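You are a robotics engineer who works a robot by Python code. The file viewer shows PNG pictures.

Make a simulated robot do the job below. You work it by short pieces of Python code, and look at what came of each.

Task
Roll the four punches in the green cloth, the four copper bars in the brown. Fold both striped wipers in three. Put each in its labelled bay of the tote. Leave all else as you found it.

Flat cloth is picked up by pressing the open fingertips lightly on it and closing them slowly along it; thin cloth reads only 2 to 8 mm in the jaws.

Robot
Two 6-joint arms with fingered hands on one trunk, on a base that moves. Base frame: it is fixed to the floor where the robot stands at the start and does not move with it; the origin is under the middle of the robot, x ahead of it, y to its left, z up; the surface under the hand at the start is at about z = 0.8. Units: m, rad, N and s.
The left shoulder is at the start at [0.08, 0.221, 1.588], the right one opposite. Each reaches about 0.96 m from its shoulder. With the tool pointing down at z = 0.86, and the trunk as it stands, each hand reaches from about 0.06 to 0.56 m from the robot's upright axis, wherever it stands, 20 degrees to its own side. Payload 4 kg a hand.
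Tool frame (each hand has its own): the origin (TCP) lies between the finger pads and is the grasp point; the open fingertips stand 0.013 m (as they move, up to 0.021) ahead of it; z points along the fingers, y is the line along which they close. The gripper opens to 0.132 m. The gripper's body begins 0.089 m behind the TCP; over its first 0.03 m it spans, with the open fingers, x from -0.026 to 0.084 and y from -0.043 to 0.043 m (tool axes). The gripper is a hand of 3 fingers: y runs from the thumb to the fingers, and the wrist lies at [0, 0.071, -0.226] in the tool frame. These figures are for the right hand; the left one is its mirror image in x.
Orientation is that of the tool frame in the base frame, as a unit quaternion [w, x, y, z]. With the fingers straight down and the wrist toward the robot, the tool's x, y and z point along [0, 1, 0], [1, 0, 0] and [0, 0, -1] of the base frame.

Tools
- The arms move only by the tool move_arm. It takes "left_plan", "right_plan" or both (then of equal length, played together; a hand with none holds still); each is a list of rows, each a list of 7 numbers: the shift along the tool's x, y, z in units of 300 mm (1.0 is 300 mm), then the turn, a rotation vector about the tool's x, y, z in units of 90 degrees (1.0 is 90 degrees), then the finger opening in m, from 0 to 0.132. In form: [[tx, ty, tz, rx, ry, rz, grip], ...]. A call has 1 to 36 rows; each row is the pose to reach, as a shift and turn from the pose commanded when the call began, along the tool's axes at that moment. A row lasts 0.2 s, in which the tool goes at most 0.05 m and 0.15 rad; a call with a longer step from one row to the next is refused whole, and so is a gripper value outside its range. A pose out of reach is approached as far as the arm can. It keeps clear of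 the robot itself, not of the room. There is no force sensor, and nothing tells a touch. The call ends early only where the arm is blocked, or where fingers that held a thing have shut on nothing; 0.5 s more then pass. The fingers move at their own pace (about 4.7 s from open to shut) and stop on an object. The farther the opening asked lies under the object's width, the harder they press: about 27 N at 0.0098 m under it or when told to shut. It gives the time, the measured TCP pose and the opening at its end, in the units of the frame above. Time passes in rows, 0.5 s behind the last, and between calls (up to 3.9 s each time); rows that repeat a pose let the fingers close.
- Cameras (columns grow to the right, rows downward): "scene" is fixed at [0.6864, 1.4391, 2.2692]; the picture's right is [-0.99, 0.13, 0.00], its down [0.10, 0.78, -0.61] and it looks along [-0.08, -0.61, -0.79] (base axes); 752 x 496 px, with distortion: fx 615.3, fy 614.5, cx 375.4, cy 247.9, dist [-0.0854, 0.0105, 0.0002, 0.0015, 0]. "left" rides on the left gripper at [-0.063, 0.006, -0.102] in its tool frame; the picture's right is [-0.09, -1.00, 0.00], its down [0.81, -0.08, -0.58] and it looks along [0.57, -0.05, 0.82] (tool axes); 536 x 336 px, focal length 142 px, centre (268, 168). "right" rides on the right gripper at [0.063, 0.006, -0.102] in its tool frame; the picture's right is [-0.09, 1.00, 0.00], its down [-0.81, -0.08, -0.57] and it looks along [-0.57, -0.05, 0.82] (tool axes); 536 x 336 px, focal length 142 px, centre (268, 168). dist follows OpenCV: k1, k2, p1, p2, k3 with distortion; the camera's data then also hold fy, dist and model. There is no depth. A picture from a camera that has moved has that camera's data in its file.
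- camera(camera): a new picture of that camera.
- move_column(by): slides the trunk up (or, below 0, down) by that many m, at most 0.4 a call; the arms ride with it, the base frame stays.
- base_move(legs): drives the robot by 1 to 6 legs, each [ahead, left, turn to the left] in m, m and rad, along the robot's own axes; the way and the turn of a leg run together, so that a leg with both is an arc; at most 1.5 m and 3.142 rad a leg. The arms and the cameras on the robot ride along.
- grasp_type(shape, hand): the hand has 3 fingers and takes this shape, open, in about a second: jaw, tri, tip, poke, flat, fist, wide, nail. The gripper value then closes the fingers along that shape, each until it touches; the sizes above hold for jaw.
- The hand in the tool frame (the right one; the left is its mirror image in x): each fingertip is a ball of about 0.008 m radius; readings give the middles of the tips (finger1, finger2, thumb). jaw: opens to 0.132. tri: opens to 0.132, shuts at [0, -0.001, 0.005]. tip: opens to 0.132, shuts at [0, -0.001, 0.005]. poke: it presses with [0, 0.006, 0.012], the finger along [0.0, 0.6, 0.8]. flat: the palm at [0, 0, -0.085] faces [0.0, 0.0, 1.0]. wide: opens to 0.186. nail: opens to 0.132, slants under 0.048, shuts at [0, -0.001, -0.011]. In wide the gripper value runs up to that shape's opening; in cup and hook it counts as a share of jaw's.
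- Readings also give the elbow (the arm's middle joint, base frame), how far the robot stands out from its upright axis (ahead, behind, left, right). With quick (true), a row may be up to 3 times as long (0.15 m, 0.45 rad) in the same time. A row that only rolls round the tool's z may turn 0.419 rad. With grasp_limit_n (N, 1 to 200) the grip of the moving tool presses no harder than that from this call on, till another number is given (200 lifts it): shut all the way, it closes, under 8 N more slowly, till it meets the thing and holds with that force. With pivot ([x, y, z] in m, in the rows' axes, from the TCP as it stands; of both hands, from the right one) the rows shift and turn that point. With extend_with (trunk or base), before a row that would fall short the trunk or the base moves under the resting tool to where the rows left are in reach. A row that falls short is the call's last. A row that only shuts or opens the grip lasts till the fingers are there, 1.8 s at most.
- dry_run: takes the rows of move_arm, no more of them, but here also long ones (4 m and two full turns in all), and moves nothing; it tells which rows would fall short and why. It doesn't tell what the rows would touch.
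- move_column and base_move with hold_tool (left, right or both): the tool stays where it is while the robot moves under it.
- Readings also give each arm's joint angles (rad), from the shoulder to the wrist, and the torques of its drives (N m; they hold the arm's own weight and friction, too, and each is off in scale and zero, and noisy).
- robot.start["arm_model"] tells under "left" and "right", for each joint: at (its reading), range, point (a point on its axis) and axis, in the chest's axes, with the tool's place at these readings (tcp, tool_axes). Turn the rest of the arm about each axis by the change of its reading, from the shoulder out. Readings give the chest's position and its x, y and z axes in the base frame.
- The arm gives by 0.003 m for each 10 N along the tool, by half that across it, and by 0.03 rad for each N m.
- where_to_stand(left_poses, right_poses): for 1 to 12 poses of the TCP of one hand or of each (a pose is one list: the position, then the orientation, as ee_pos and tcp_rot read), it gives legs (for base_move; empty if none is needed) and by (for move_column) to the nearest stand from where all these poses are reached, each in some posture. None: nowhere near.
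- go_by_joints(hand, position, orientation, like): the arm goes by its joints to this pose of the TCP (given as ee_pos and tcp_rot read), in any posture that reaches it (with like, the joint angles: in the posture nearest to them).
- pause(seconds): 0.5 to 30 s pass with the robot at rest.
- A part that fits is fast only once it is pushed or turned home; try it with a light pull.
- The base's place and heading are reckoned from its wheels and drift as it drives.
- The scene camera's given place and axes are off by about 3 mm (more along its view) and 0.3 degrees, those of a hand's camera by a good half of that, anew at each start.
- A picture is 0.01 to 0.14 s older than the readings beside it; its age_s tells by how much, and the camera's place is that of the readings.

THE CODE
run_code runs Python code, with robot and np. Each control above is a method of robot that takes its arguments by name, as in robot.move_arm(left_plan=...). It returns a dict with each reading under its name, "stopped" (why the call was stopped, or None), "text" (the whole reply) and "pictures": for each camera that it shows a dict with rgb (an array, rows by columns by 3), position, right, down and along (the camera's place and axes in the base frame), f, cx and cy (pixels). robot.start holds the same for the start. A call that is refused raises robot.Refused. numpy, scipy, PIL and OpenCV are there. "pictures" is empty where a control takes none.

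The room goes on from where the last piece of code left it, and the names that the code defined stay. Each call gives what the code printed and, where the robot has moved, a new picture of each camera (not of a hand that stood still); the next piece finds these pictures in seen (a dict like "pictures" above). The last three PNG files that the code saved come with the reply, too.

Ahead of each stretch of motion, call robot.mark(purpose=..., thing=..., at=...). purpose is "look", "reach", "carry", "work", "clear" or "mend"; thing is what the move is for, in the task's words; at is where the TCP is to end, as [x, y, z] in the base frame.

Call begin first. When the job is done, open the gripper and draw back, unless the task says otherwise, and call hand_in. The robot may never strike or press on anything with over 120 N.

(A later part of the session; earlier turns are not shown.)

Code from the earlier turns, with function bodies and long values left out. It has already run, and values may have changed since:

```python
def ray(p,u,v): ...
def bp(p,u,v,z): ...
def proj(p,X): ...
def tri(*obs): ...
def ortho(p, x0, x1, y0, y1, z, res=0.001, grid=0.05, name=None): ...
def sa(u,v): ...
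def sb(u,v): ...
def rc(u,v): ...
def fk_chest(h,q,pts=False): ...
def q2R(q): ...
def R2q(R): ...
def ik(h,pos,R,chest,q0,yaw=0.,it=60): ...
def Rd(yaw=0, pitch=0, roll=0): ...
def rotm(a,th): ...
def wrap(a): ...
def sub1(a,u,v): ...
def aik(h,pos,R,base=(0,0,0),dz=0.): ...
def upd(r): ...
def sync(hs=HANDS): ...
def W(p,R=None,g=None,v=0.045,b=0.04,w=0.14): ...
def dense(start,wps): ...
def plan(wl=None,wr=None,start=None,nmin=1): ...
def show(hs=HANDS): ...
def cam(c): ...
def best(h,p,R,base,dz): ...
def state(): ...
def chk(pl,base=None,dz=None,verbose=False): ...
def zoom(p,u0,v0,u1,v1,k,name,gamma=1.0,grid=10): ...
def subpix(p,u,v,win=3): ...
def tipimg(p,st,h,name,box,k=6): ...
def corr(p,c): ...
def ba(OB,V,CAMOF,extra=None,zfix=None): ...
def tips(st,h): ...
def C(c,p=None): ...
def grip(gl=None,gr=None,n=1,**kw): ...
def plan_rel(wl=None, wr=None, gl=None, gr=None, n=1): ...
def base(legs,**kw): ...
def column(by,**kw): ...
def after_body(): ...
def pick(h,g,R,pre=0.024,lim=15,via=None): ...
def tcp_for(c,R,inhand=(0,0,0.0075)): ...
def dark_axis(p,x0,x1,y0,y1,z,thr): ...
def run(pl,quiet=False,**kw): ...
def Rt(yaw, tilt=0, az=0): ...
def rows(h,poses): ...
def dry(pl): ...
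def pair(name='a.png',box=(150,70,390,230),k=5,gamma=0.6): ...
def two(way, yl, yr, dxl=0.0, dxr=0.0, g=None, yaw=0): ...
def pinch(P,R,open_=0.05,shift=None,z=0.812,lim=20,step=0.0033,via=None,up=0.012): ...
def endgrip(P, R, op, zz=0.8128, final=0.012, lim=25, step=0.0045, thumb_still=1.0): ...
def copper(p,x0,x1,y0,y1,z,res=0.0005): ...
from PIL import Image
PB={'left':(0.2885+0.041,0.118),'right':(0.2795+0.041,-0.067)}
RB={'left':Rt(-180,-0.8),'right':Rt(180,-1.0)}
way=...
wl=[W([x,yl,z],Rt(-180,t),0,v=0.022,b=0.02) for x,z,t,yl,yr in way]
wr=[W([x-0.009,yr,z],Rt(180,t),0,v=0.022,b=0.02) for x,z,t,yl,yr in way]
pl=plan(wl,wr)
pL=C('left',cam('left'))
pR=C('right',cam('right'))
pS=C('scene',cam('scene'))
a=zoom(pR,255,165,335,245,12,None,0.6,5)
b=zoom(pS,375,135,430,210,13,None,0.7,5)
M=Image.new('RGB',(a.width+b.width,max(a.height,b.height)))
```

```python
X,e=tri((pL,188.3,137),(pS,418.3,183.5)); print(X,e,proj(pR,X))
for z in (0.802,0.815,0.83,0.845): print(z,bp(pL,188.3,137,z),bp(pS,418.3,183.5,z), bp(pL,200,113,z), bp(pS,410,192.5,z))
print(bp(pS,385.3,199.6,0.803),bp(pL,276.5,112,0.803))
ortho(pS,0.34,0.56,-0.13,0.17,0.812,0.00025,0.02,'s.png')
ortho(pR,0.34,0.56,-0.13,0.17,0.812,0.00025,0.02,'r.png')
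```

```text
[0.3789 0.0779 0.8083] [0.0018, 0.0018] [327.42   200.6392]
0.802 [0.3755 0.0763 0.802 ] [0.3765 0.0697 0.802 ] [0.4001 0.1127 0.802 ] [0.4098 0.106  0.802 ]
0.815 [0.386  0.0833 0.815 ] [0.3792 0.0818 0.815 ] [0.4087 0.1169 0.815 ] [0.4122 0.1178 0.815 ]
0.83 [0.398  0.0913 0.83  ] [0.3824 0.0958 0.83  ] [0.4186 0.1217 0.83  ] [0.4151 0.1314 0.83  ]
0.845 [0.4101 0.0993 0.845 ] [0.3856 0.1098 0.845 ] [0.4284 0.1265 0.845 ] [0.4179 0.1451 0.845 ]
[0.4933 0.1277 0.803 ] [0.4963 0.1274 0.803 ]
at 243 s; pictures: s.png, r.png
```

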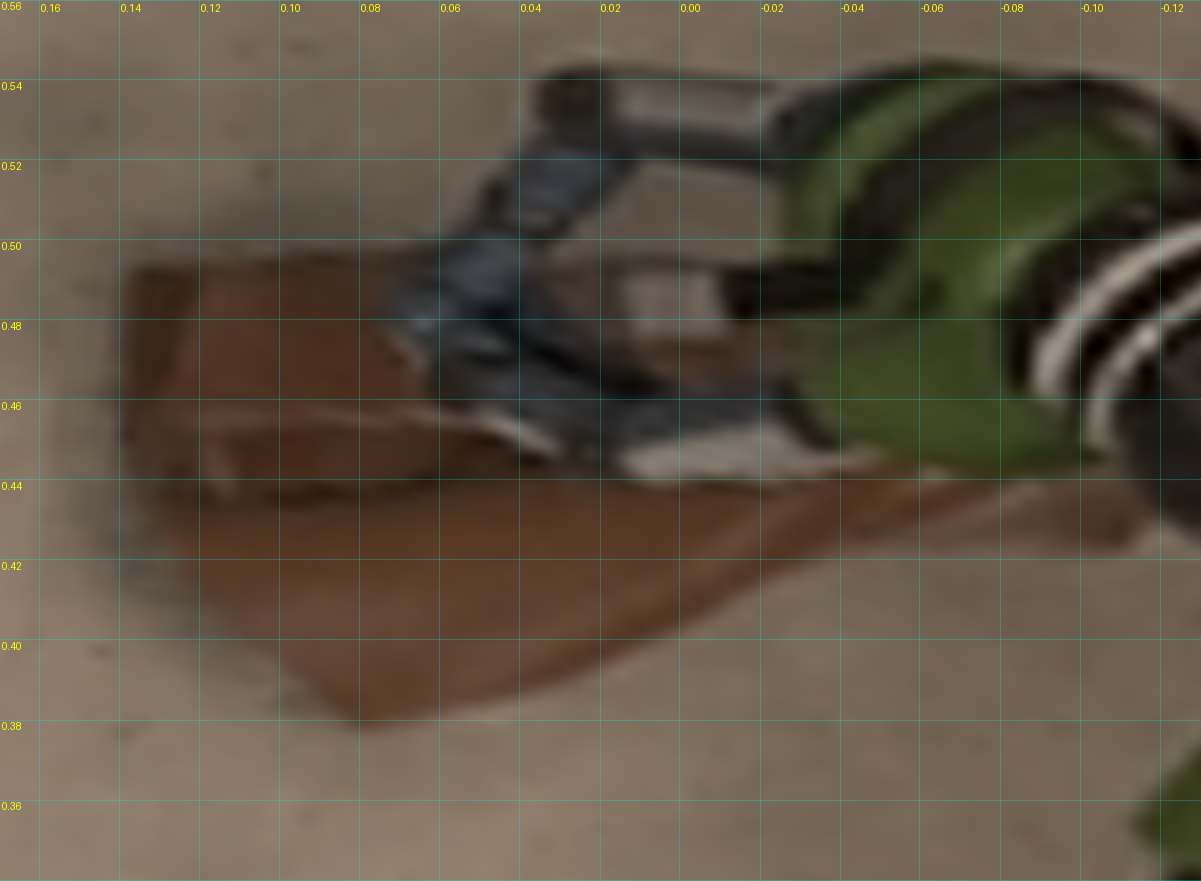

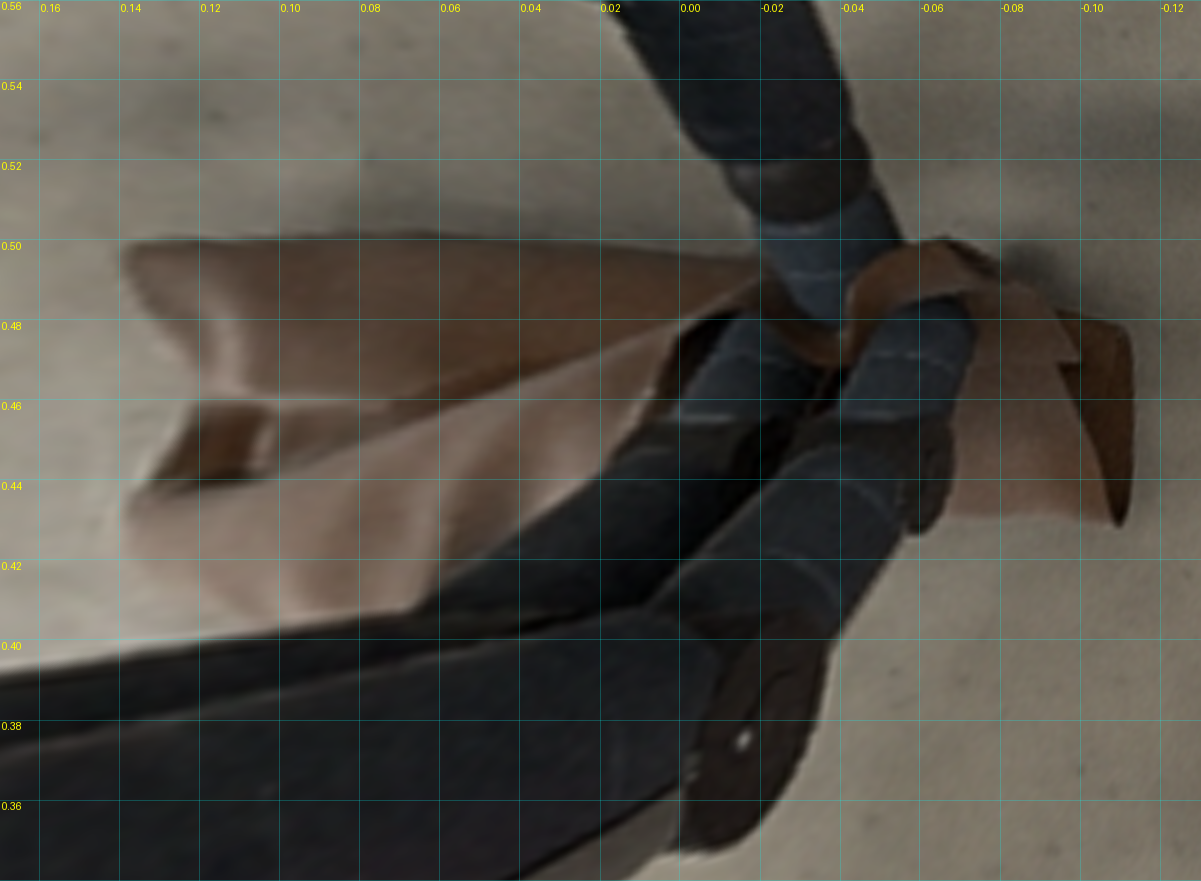

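```python
robot.mark(purpose='mend',thing='left corner of brown cloth',at=[0.396,0.073,0.8135])
via={'left':[W([0.395,0.078,0.868],Rt(-180,1),0.031,b=0.03)]}
r=pinch({'left':(0.388,0.073)},{'left':Rt(-180,1.5)},open_=0.033,shift={'left':(0.008,0)},z=0.8133,up=0.025,via=via,lim=25)
pair('a.png')
```

```text
rows 22
left pos [0.3959, 0.0723, 0.8134] err mm [-0.1 -0.7  0.1] rot err [-0.2  0.1  0.2] grip 0.0069 q [-0.777, -0.407, 0.0, 1.939, -0.564, -1.047, -2.197] tips [[-0.0124, 0.0046, 0.0029], [0.0112, 0.007, 0.0034], [0.0002, -0.0034, 0.0003]] tq [0.25, 0.97, -0.7, 6.05, -0.47, 0.22, 0.14]
t 248.8 base [0.0755, 0.0145, -0.0] chest [0.0783, 0.0112, 1.4475] stopped None
at 249 s; pictures: scene, left, a.png
```

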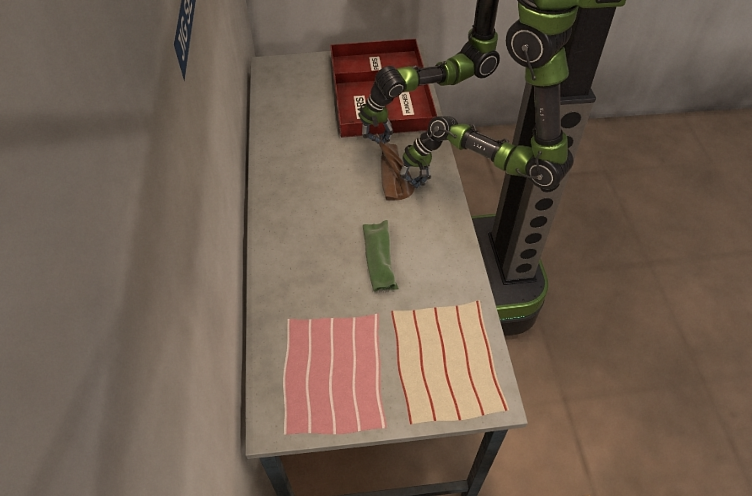

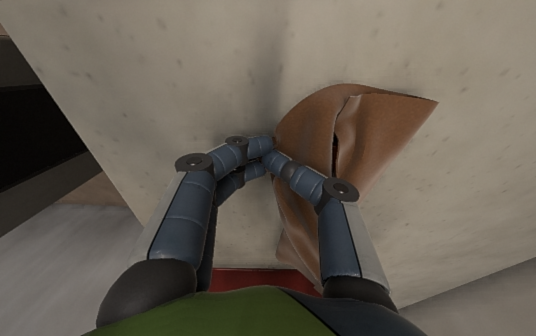

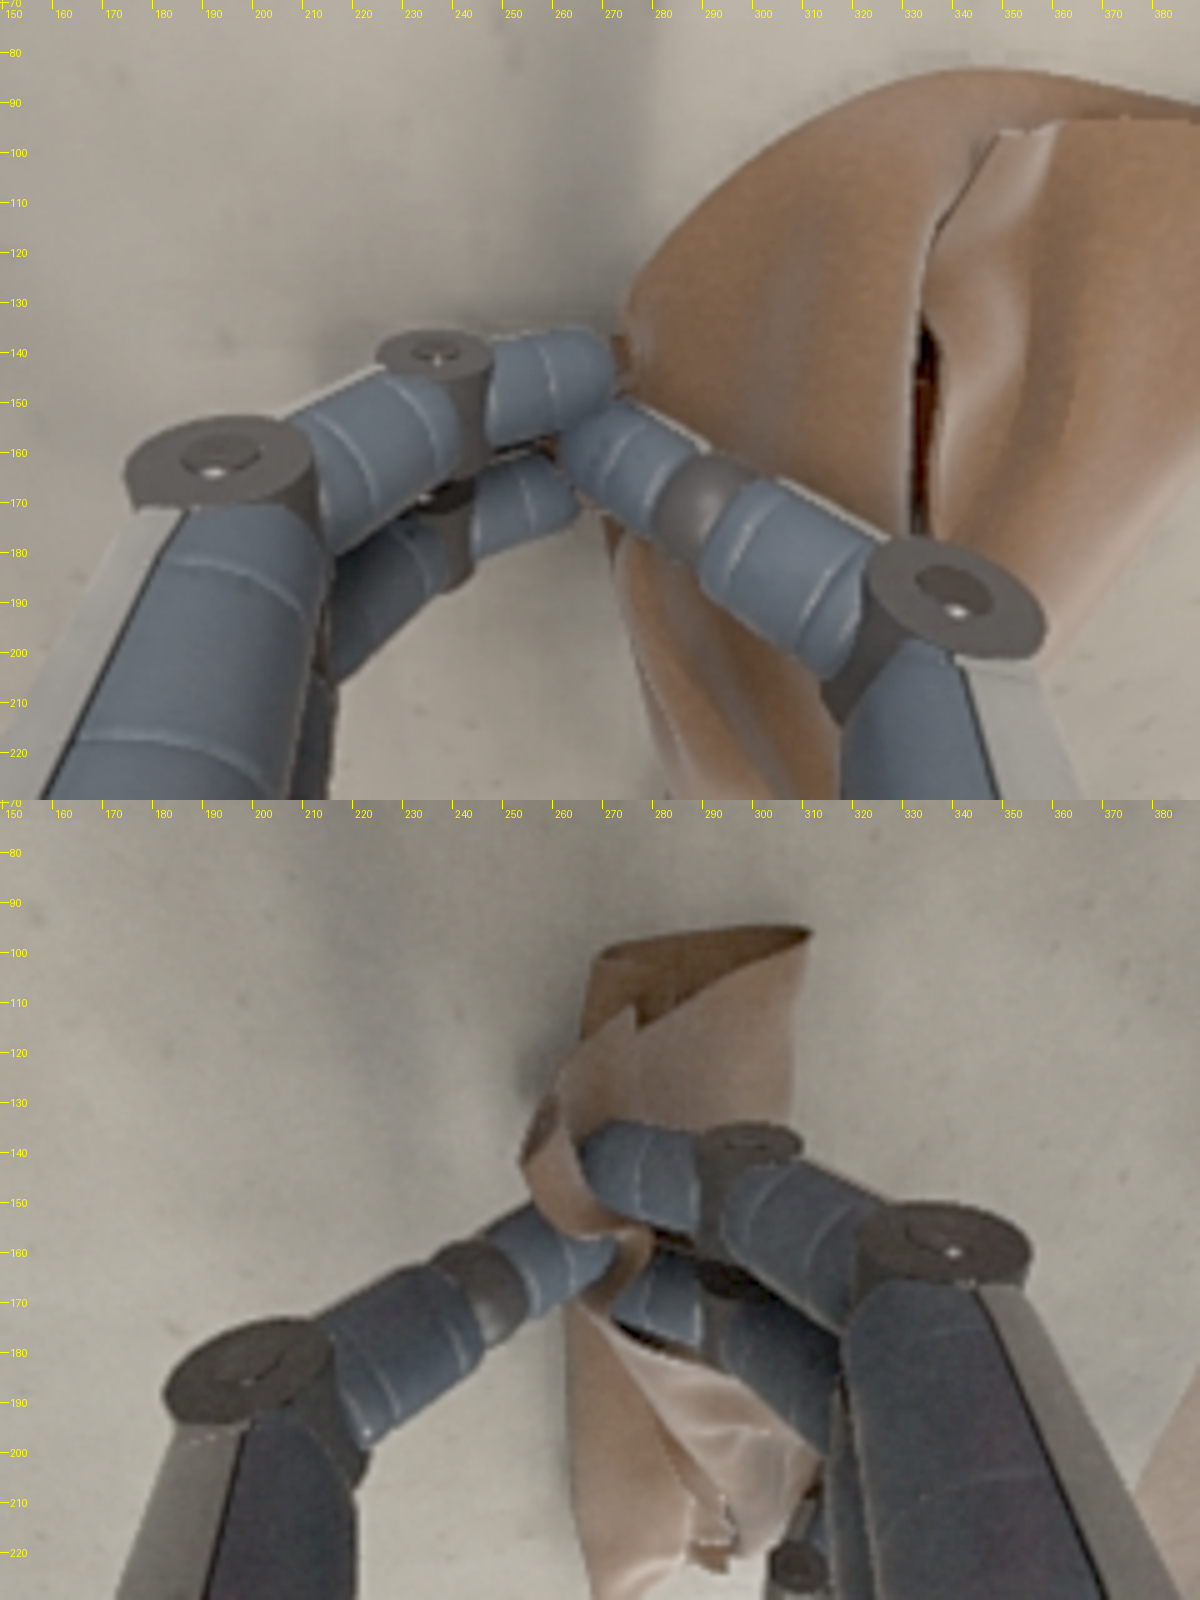

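```python
robot.mark(purpose='mend',thing='left corner of brown cloth',at=[0.425,0.088,0.862])
pl=plan([W([0.404,0.077,0.838],Rt(-180,0),0,v=0.012,b=0.012),W([0.425,0.088,0.862],Rt(-180,-3),0,v=0.014)],None)
run(pl)
pair('a.png',box=(150,80,390,270),k=4)
zoom(cam('scene'),335,125,475,225,9,'s.png',0.7)
```

```text
rows 5
left pos [0.4257, 0.0875, 0.8616] err mm [ 0.7 -0.5 -0.4] rot err [ 0.1 -0.  -0. ] grip 0.0066 q [-0.607, -0.342, 0.0, 2.051, -0.38, -1.182, -2.487] tips [[-0.0124, 0.0046, 0.0029], [0.0112, 0.007, 0.0034], [0.0002, -0.0034, 0.0003]] tq [0.15, 2.66, -0.77, 6.41, -0.3, 0.37, 0.08]
t 250.5 base [0.0755, 0.0145, -0.0] chest [0.0786, 0.0111, 1.4475] stopped None
at 251 s; pictures: scene, left, a.png, s.png
```

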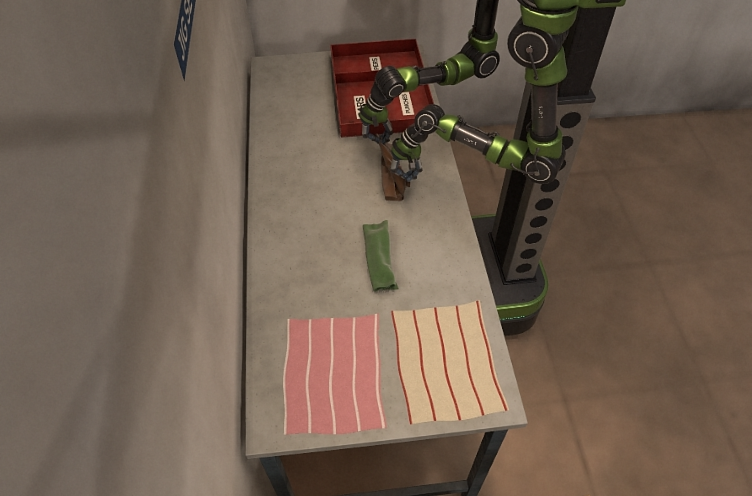

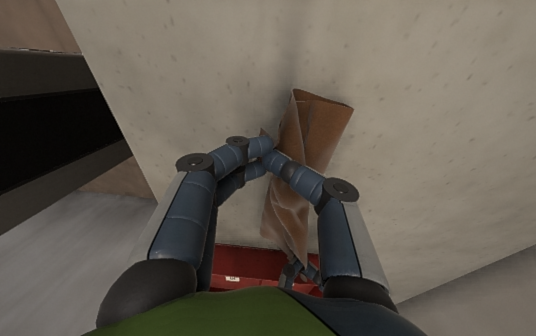

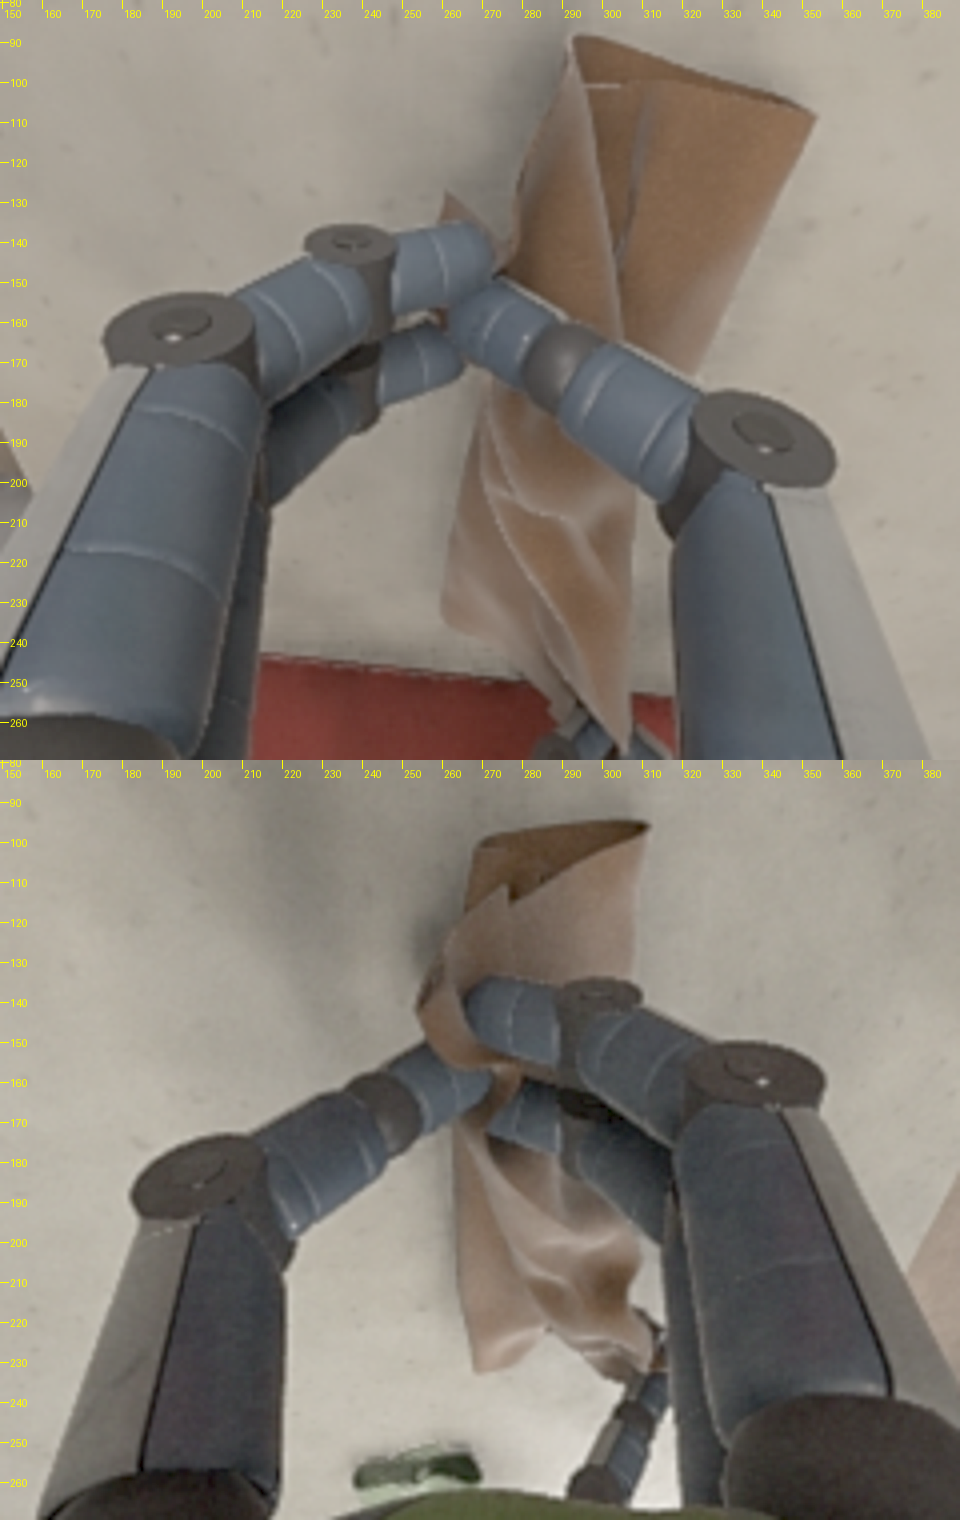

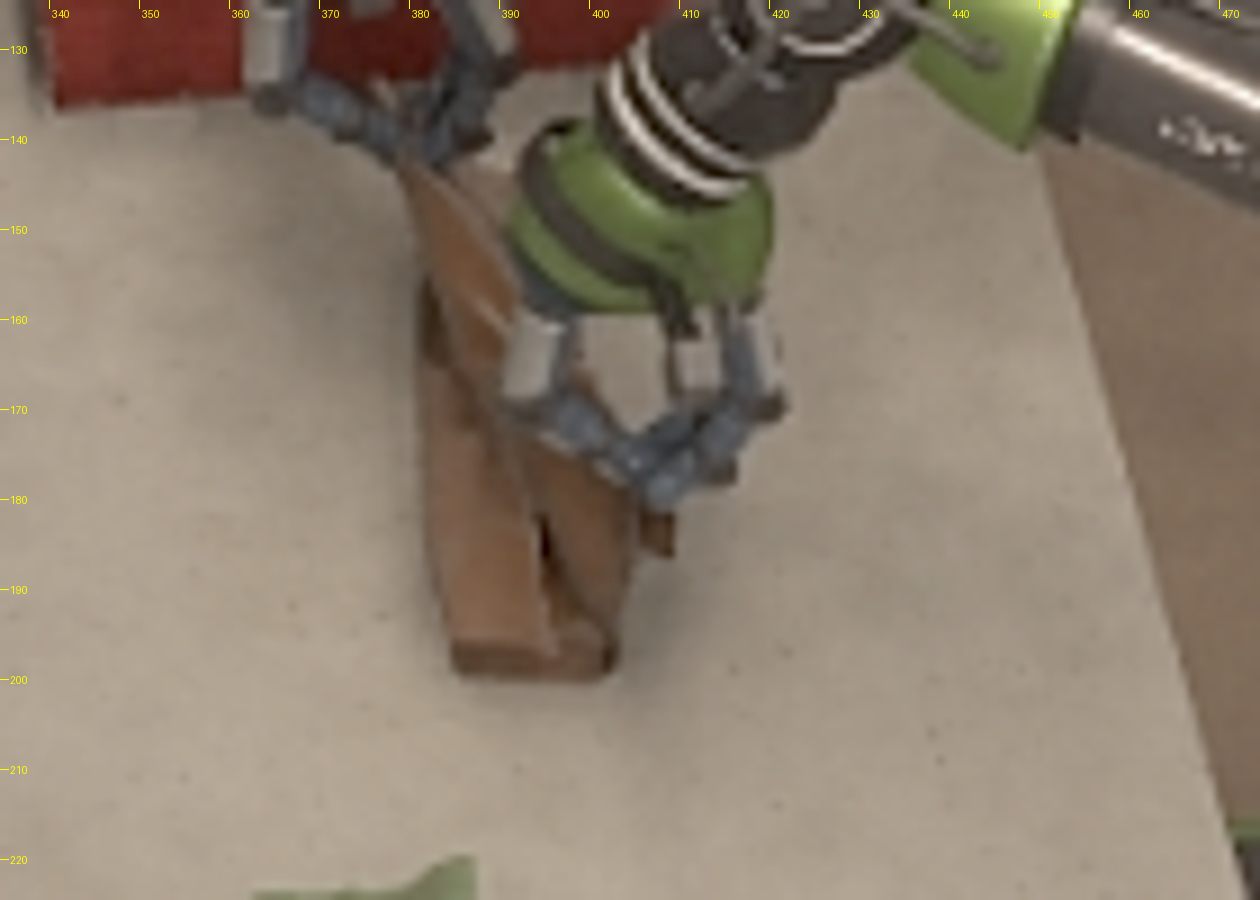

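```python
robot.mark(purpose='work',thing='roll bars in brown cloth: long flap',at=[0.512,0.106,0.858])
pl=plan([W([0.462,0.099,0.876],Rt(-180,-7),0,v=0.014,b=0.02),W([0.510,0.106,0.858],Rt(-180,-11),0,v=0.014)],[W([0.506,-0.078,0.858],Rt(180,-11),0,v=0.014)])
chk(pl)
run(pl)
pair('a.png',box=(150,80,390,270),k=4)
zoom(cam('scene'),335,125,475,225,9,'s.png',0.7)
```

```text
left N 7 min margin 0.25 at 6 max joint step 0.06 end q [-0.38 -0.08  0.    1.82 -0.19 -1.28 -2.75]
right N 7 min margin 0.25 at 6 max joint step 0.01 end q [-0.37 -0.09  0.    1.84 -0.19 -1.27 -2.75]
rows 7
left pos [0.5102, 0.1046, 0.8581] err mm [ 0.2 -1.4  0.1] rot err [-0.2  0.   0. ] grip 0.0066 q [-0.372, -0.086, 0.0, 1.834, -0.183, -1.274, -2.758] tips [[-0.0124, 0.0046, 0.0029], [0.0112, 0.007, 0.0034], [0.0002, -0.0034, 0.0003]] tq [-0.08, 6.48, -0.79, 6.81, -0.44, 0.31, 0.11]
right pos [0.5061, -0.0781, 0.8578] err mm [ 0.1 -0.1 -0.2] rot err [-0.1 -0.   0.2] grip 0.0075 q [-0.389, -0.091, 0.0, 1.84, -0.195, -1.278, -2.742] tips [[0.0131, 0.0057, 0.0034], [-0.0124, 0.0061, 0.0026], [0.0, -0.0046, -0.0001]] tq [1.52, 7.59, -2.95, 6.99, -0.63, 0.21, -0.14]
t 253.2 base [0.0755, 0.0145, -0.0] chest [0.0792, 0.011, 1.4475] stopped None
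at 253 s; pictures: scene, right, left, a.png, s.png
```

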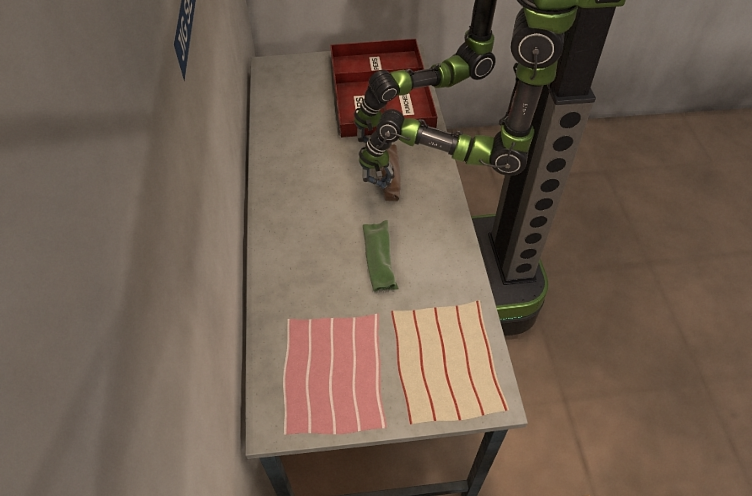

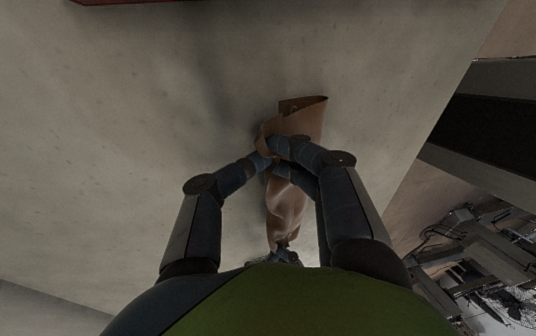

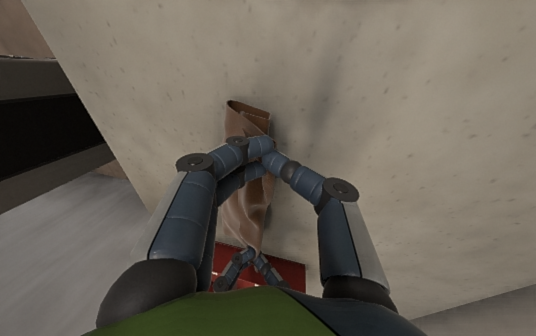

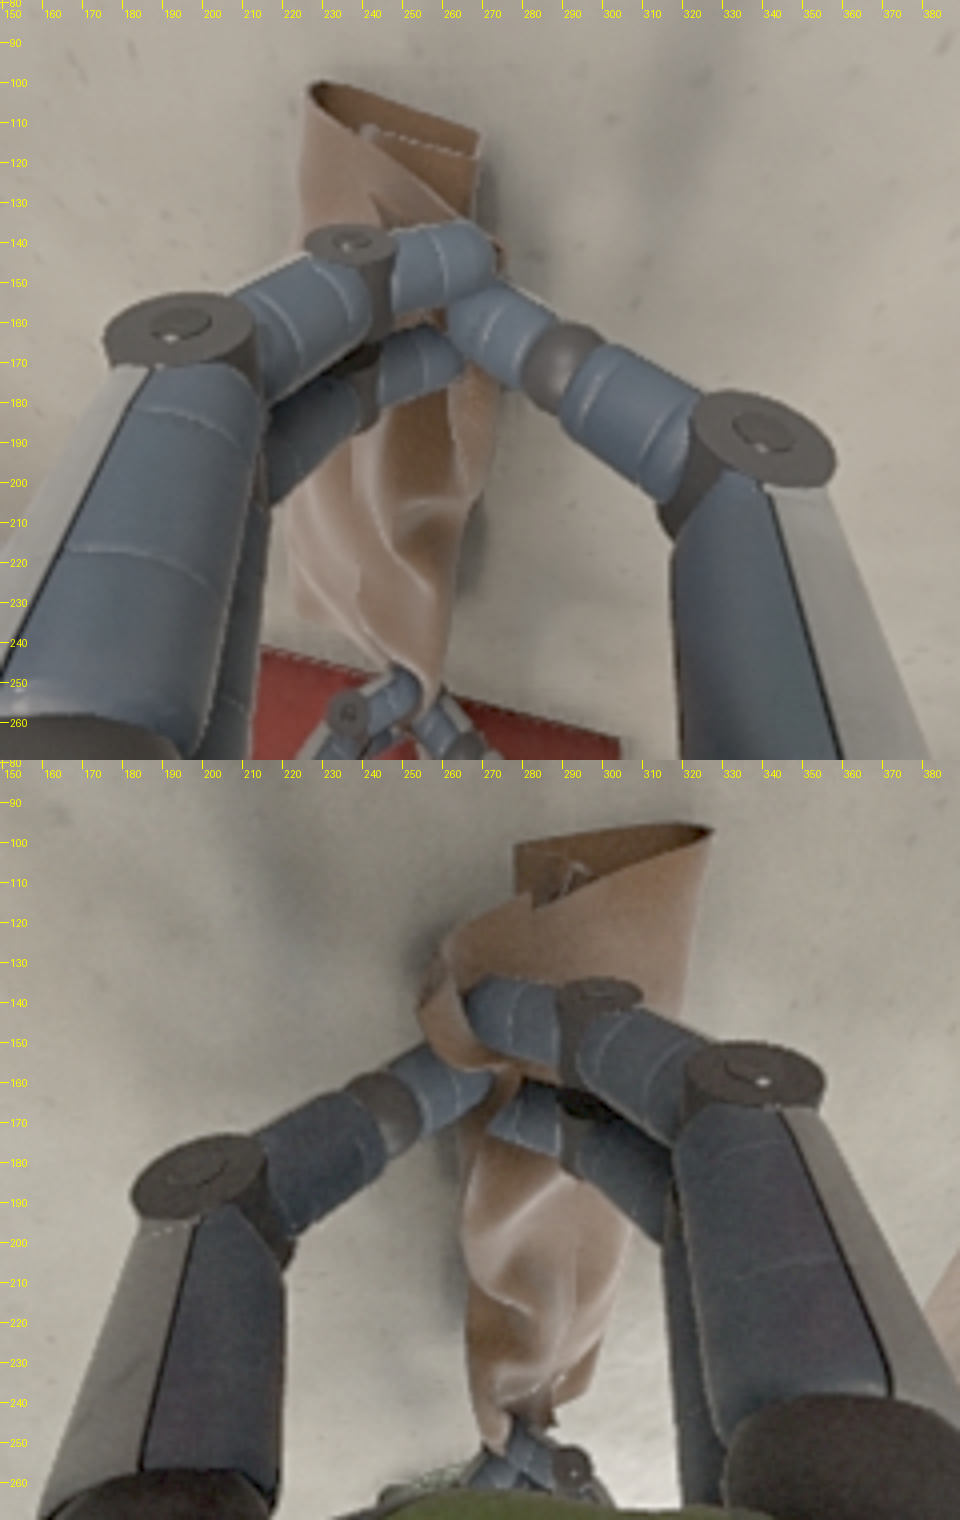

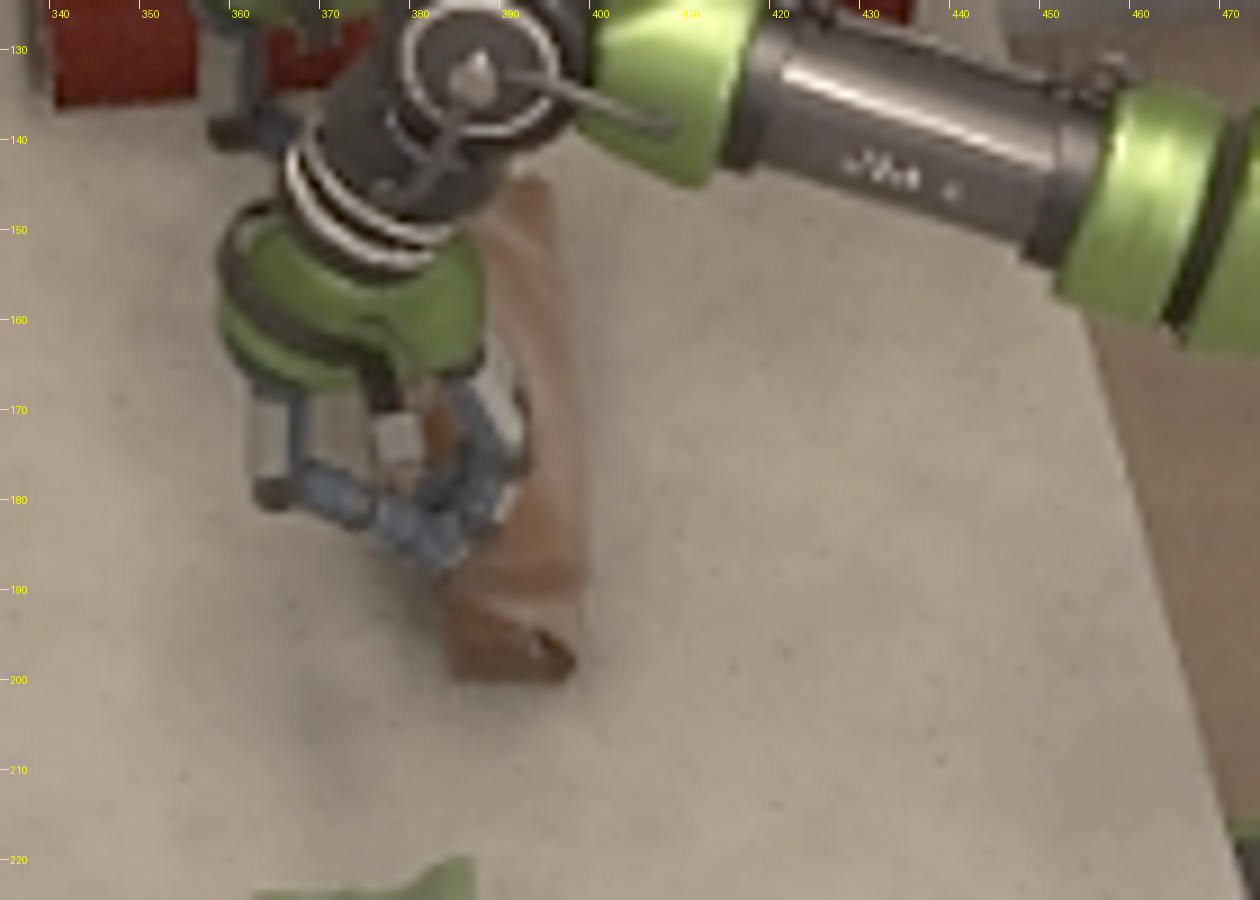

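```python
robot.mark(purpose='work',thing='roll bars in brown cloth: long flap',at=[0.53,0.12,0.824])
pl=plan([W([0.524,0.115,0.842],Rt(-180,-12),0,v=0.012,b=0.012),W([0.532,0.120,0.823],Rt(-180,-10),0,v=0.01)],[W([0.520,-0.080,0.842],Rt(180,-12),0,v=0.012,b=0.012),W([0.528,-0.082,0.823],Rt(180,-10),0,v=0.01)])
chk(pl)
run(pl)
pair('a.png',box=(150,80,390,270),k=4)
zoom(cam('scene'),335,125,475,225,9,'s.png',0.7)
```

```text
left N 5 min margin 0.22 at 2 max joint step 0.04 end q [-0.33 -0.05  0.    1.69 -0.18 -1.15 -2.78]
right N 5 min margin 0.23 at 1 max joint step 0.04 end q [-0.35 -0.05  0.    1.7  -0.19 -1.15 -2.76]
rows 5
left pos [0.5318, 0.1185, 0.8228] err mm [-0.2 -1.5 -0.2] rot err [-0.1 -0.   0. ] grip 0.0063 q [-0.319, -0.054, 0.0, 1.698, -0.171, -1.147, -2.793] tips [[-0.0124, 0.0046, 0.0029], [0.0112, 0.007, 0.0034], [0.0002, -0.0034, 0.0003]] tq [0.96, 7.93, -0.6, 6.77, -0.48, 0.49, 0.02]
right pos [0.5281, -0.0816, 0.823] err mm [0.1 0.4 0. ] rot err [ 0.2 -0.2  0.1] grip 0.0075 q [-0.36, -0.056, 0.0, 1.698, -0.192, -1.148, -2.747] tips [[0.0131, 0.0057, 0.0034], [-0.0124, 0.0061, 0.0026], [0.0, -0.0046, -0.0001]] tq [2.22, 7.97, -3.12, 7.23, -0.75, 0.32, -0.26]
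t 254.6 base [0.0755, 0.0145, -0.0] chest [0.0792, 0.0109, 1.4475] stopped None
at 255 s; pictures: scene, right, left, a.png, s.png
```

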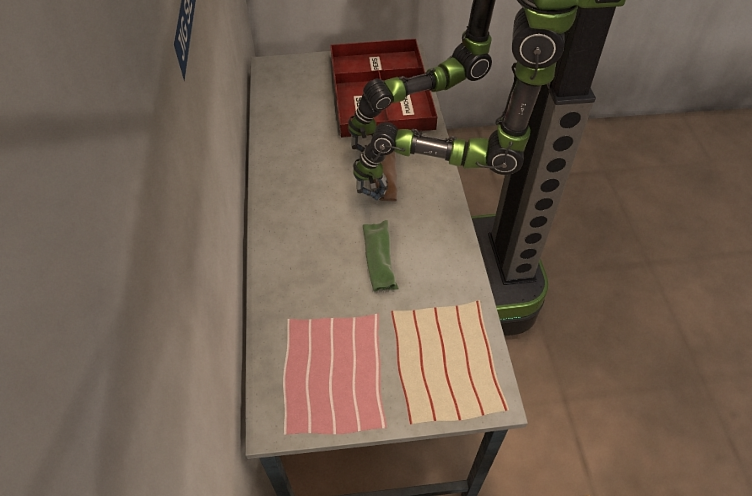

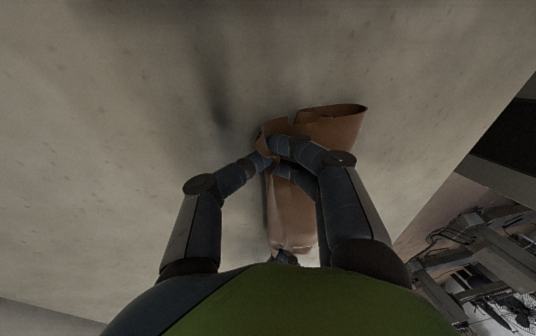

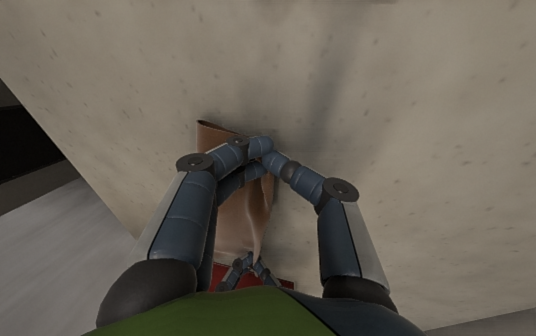

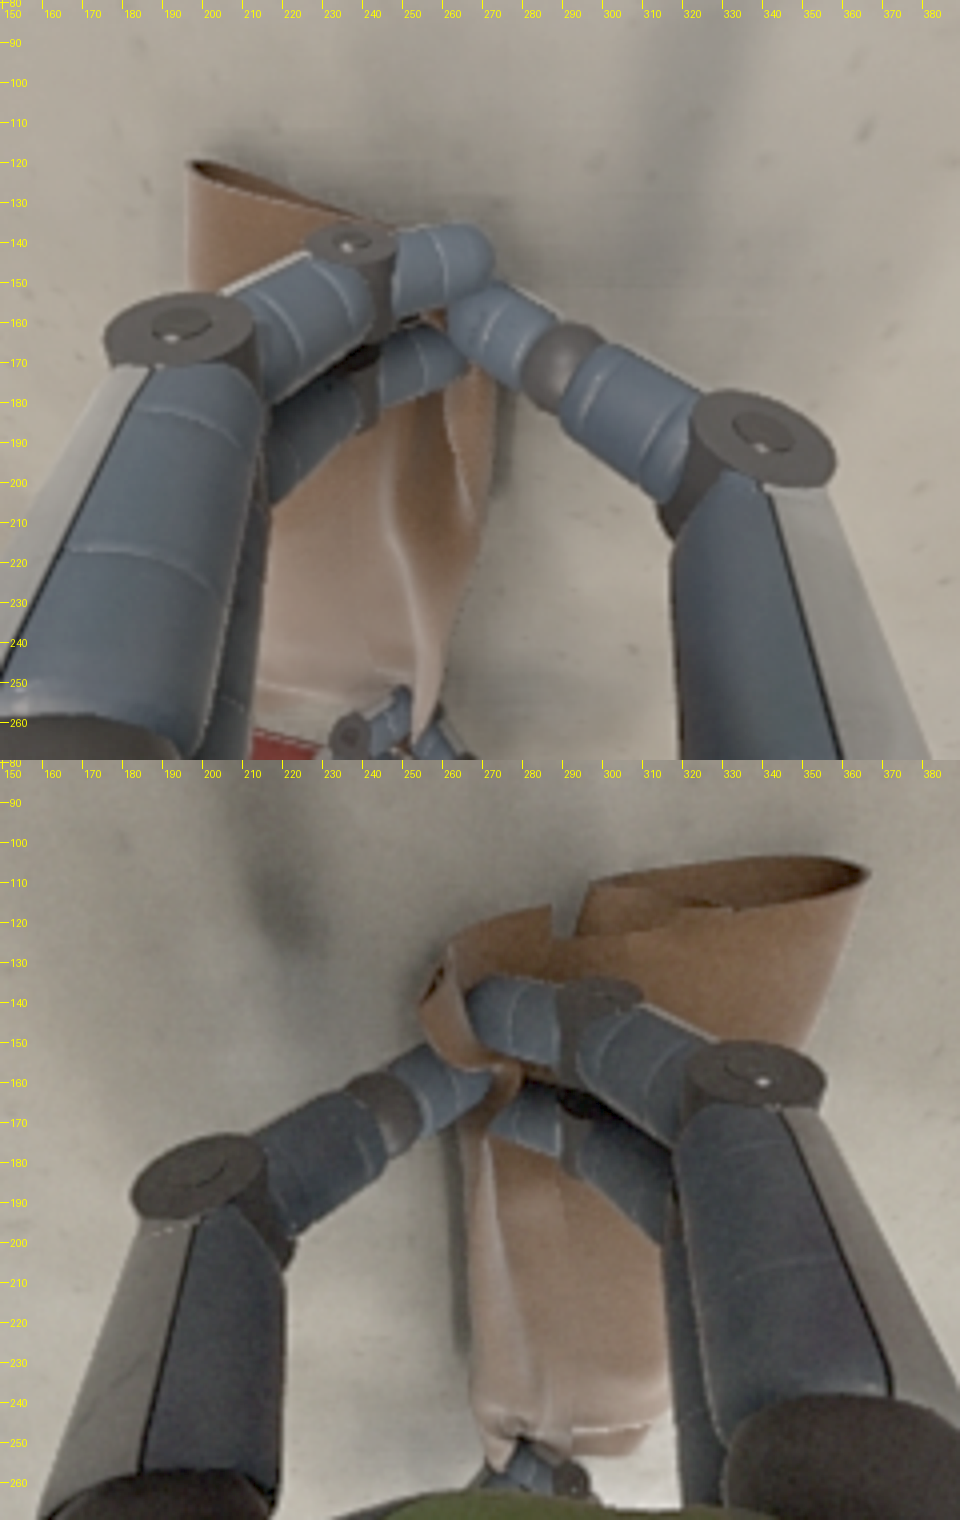

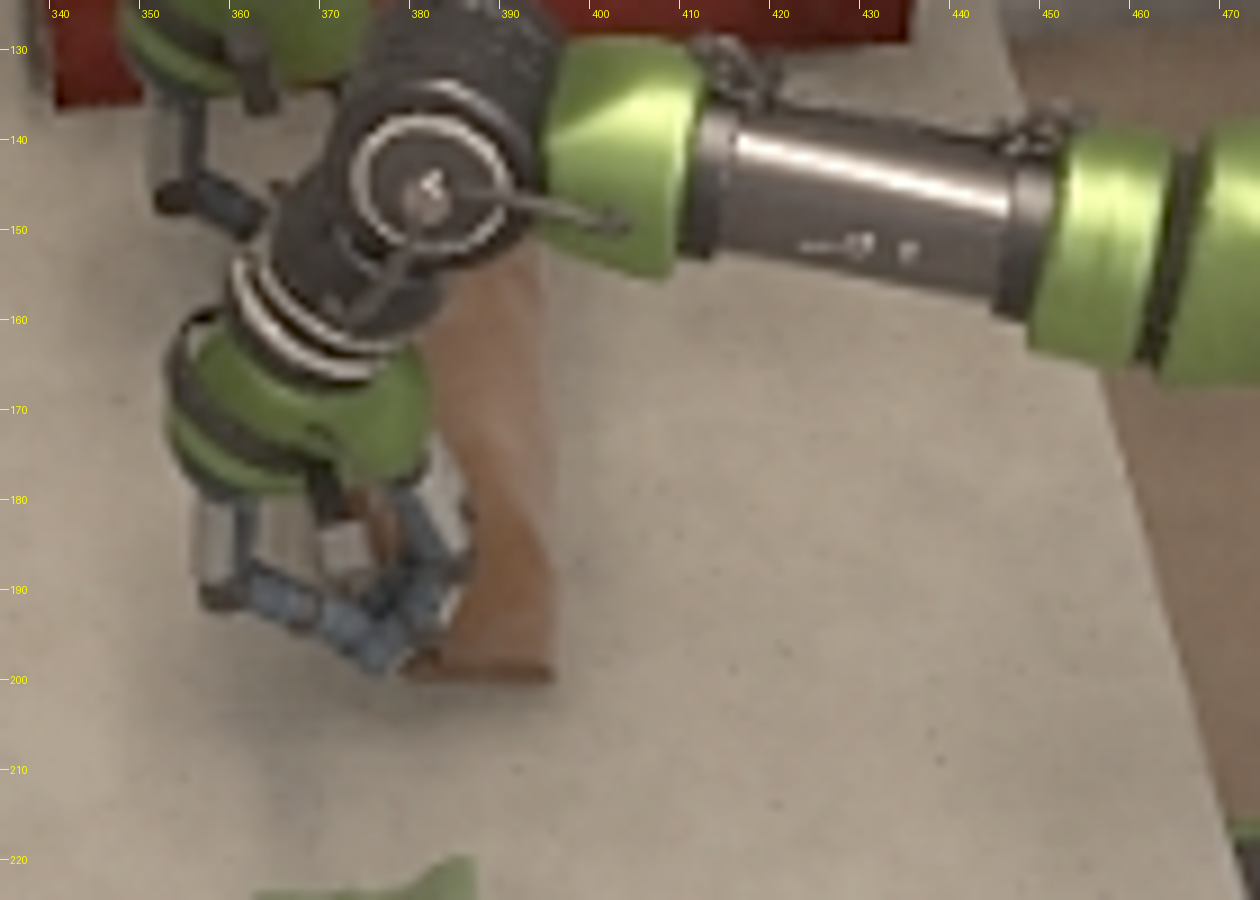

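```python
pL=C('left',cam('left')); pR=C('right',cam('right')); pS=C('scene',cam('scene'))
ortho(pL,0.38,0.58,-0.13,0.17,0.806,0.00025,0.02,'l.png')
ortho(pR,0.38,0.58,-0.13,0.17,0.806,0.00025,0.02,'r.png')
ortho(pS,0.38,0.58,-0.13,0.17,0.812,0.00025,0.02,'s.png')
```

```text
at 255 s; pictures: l.png, r.png, s.png
```

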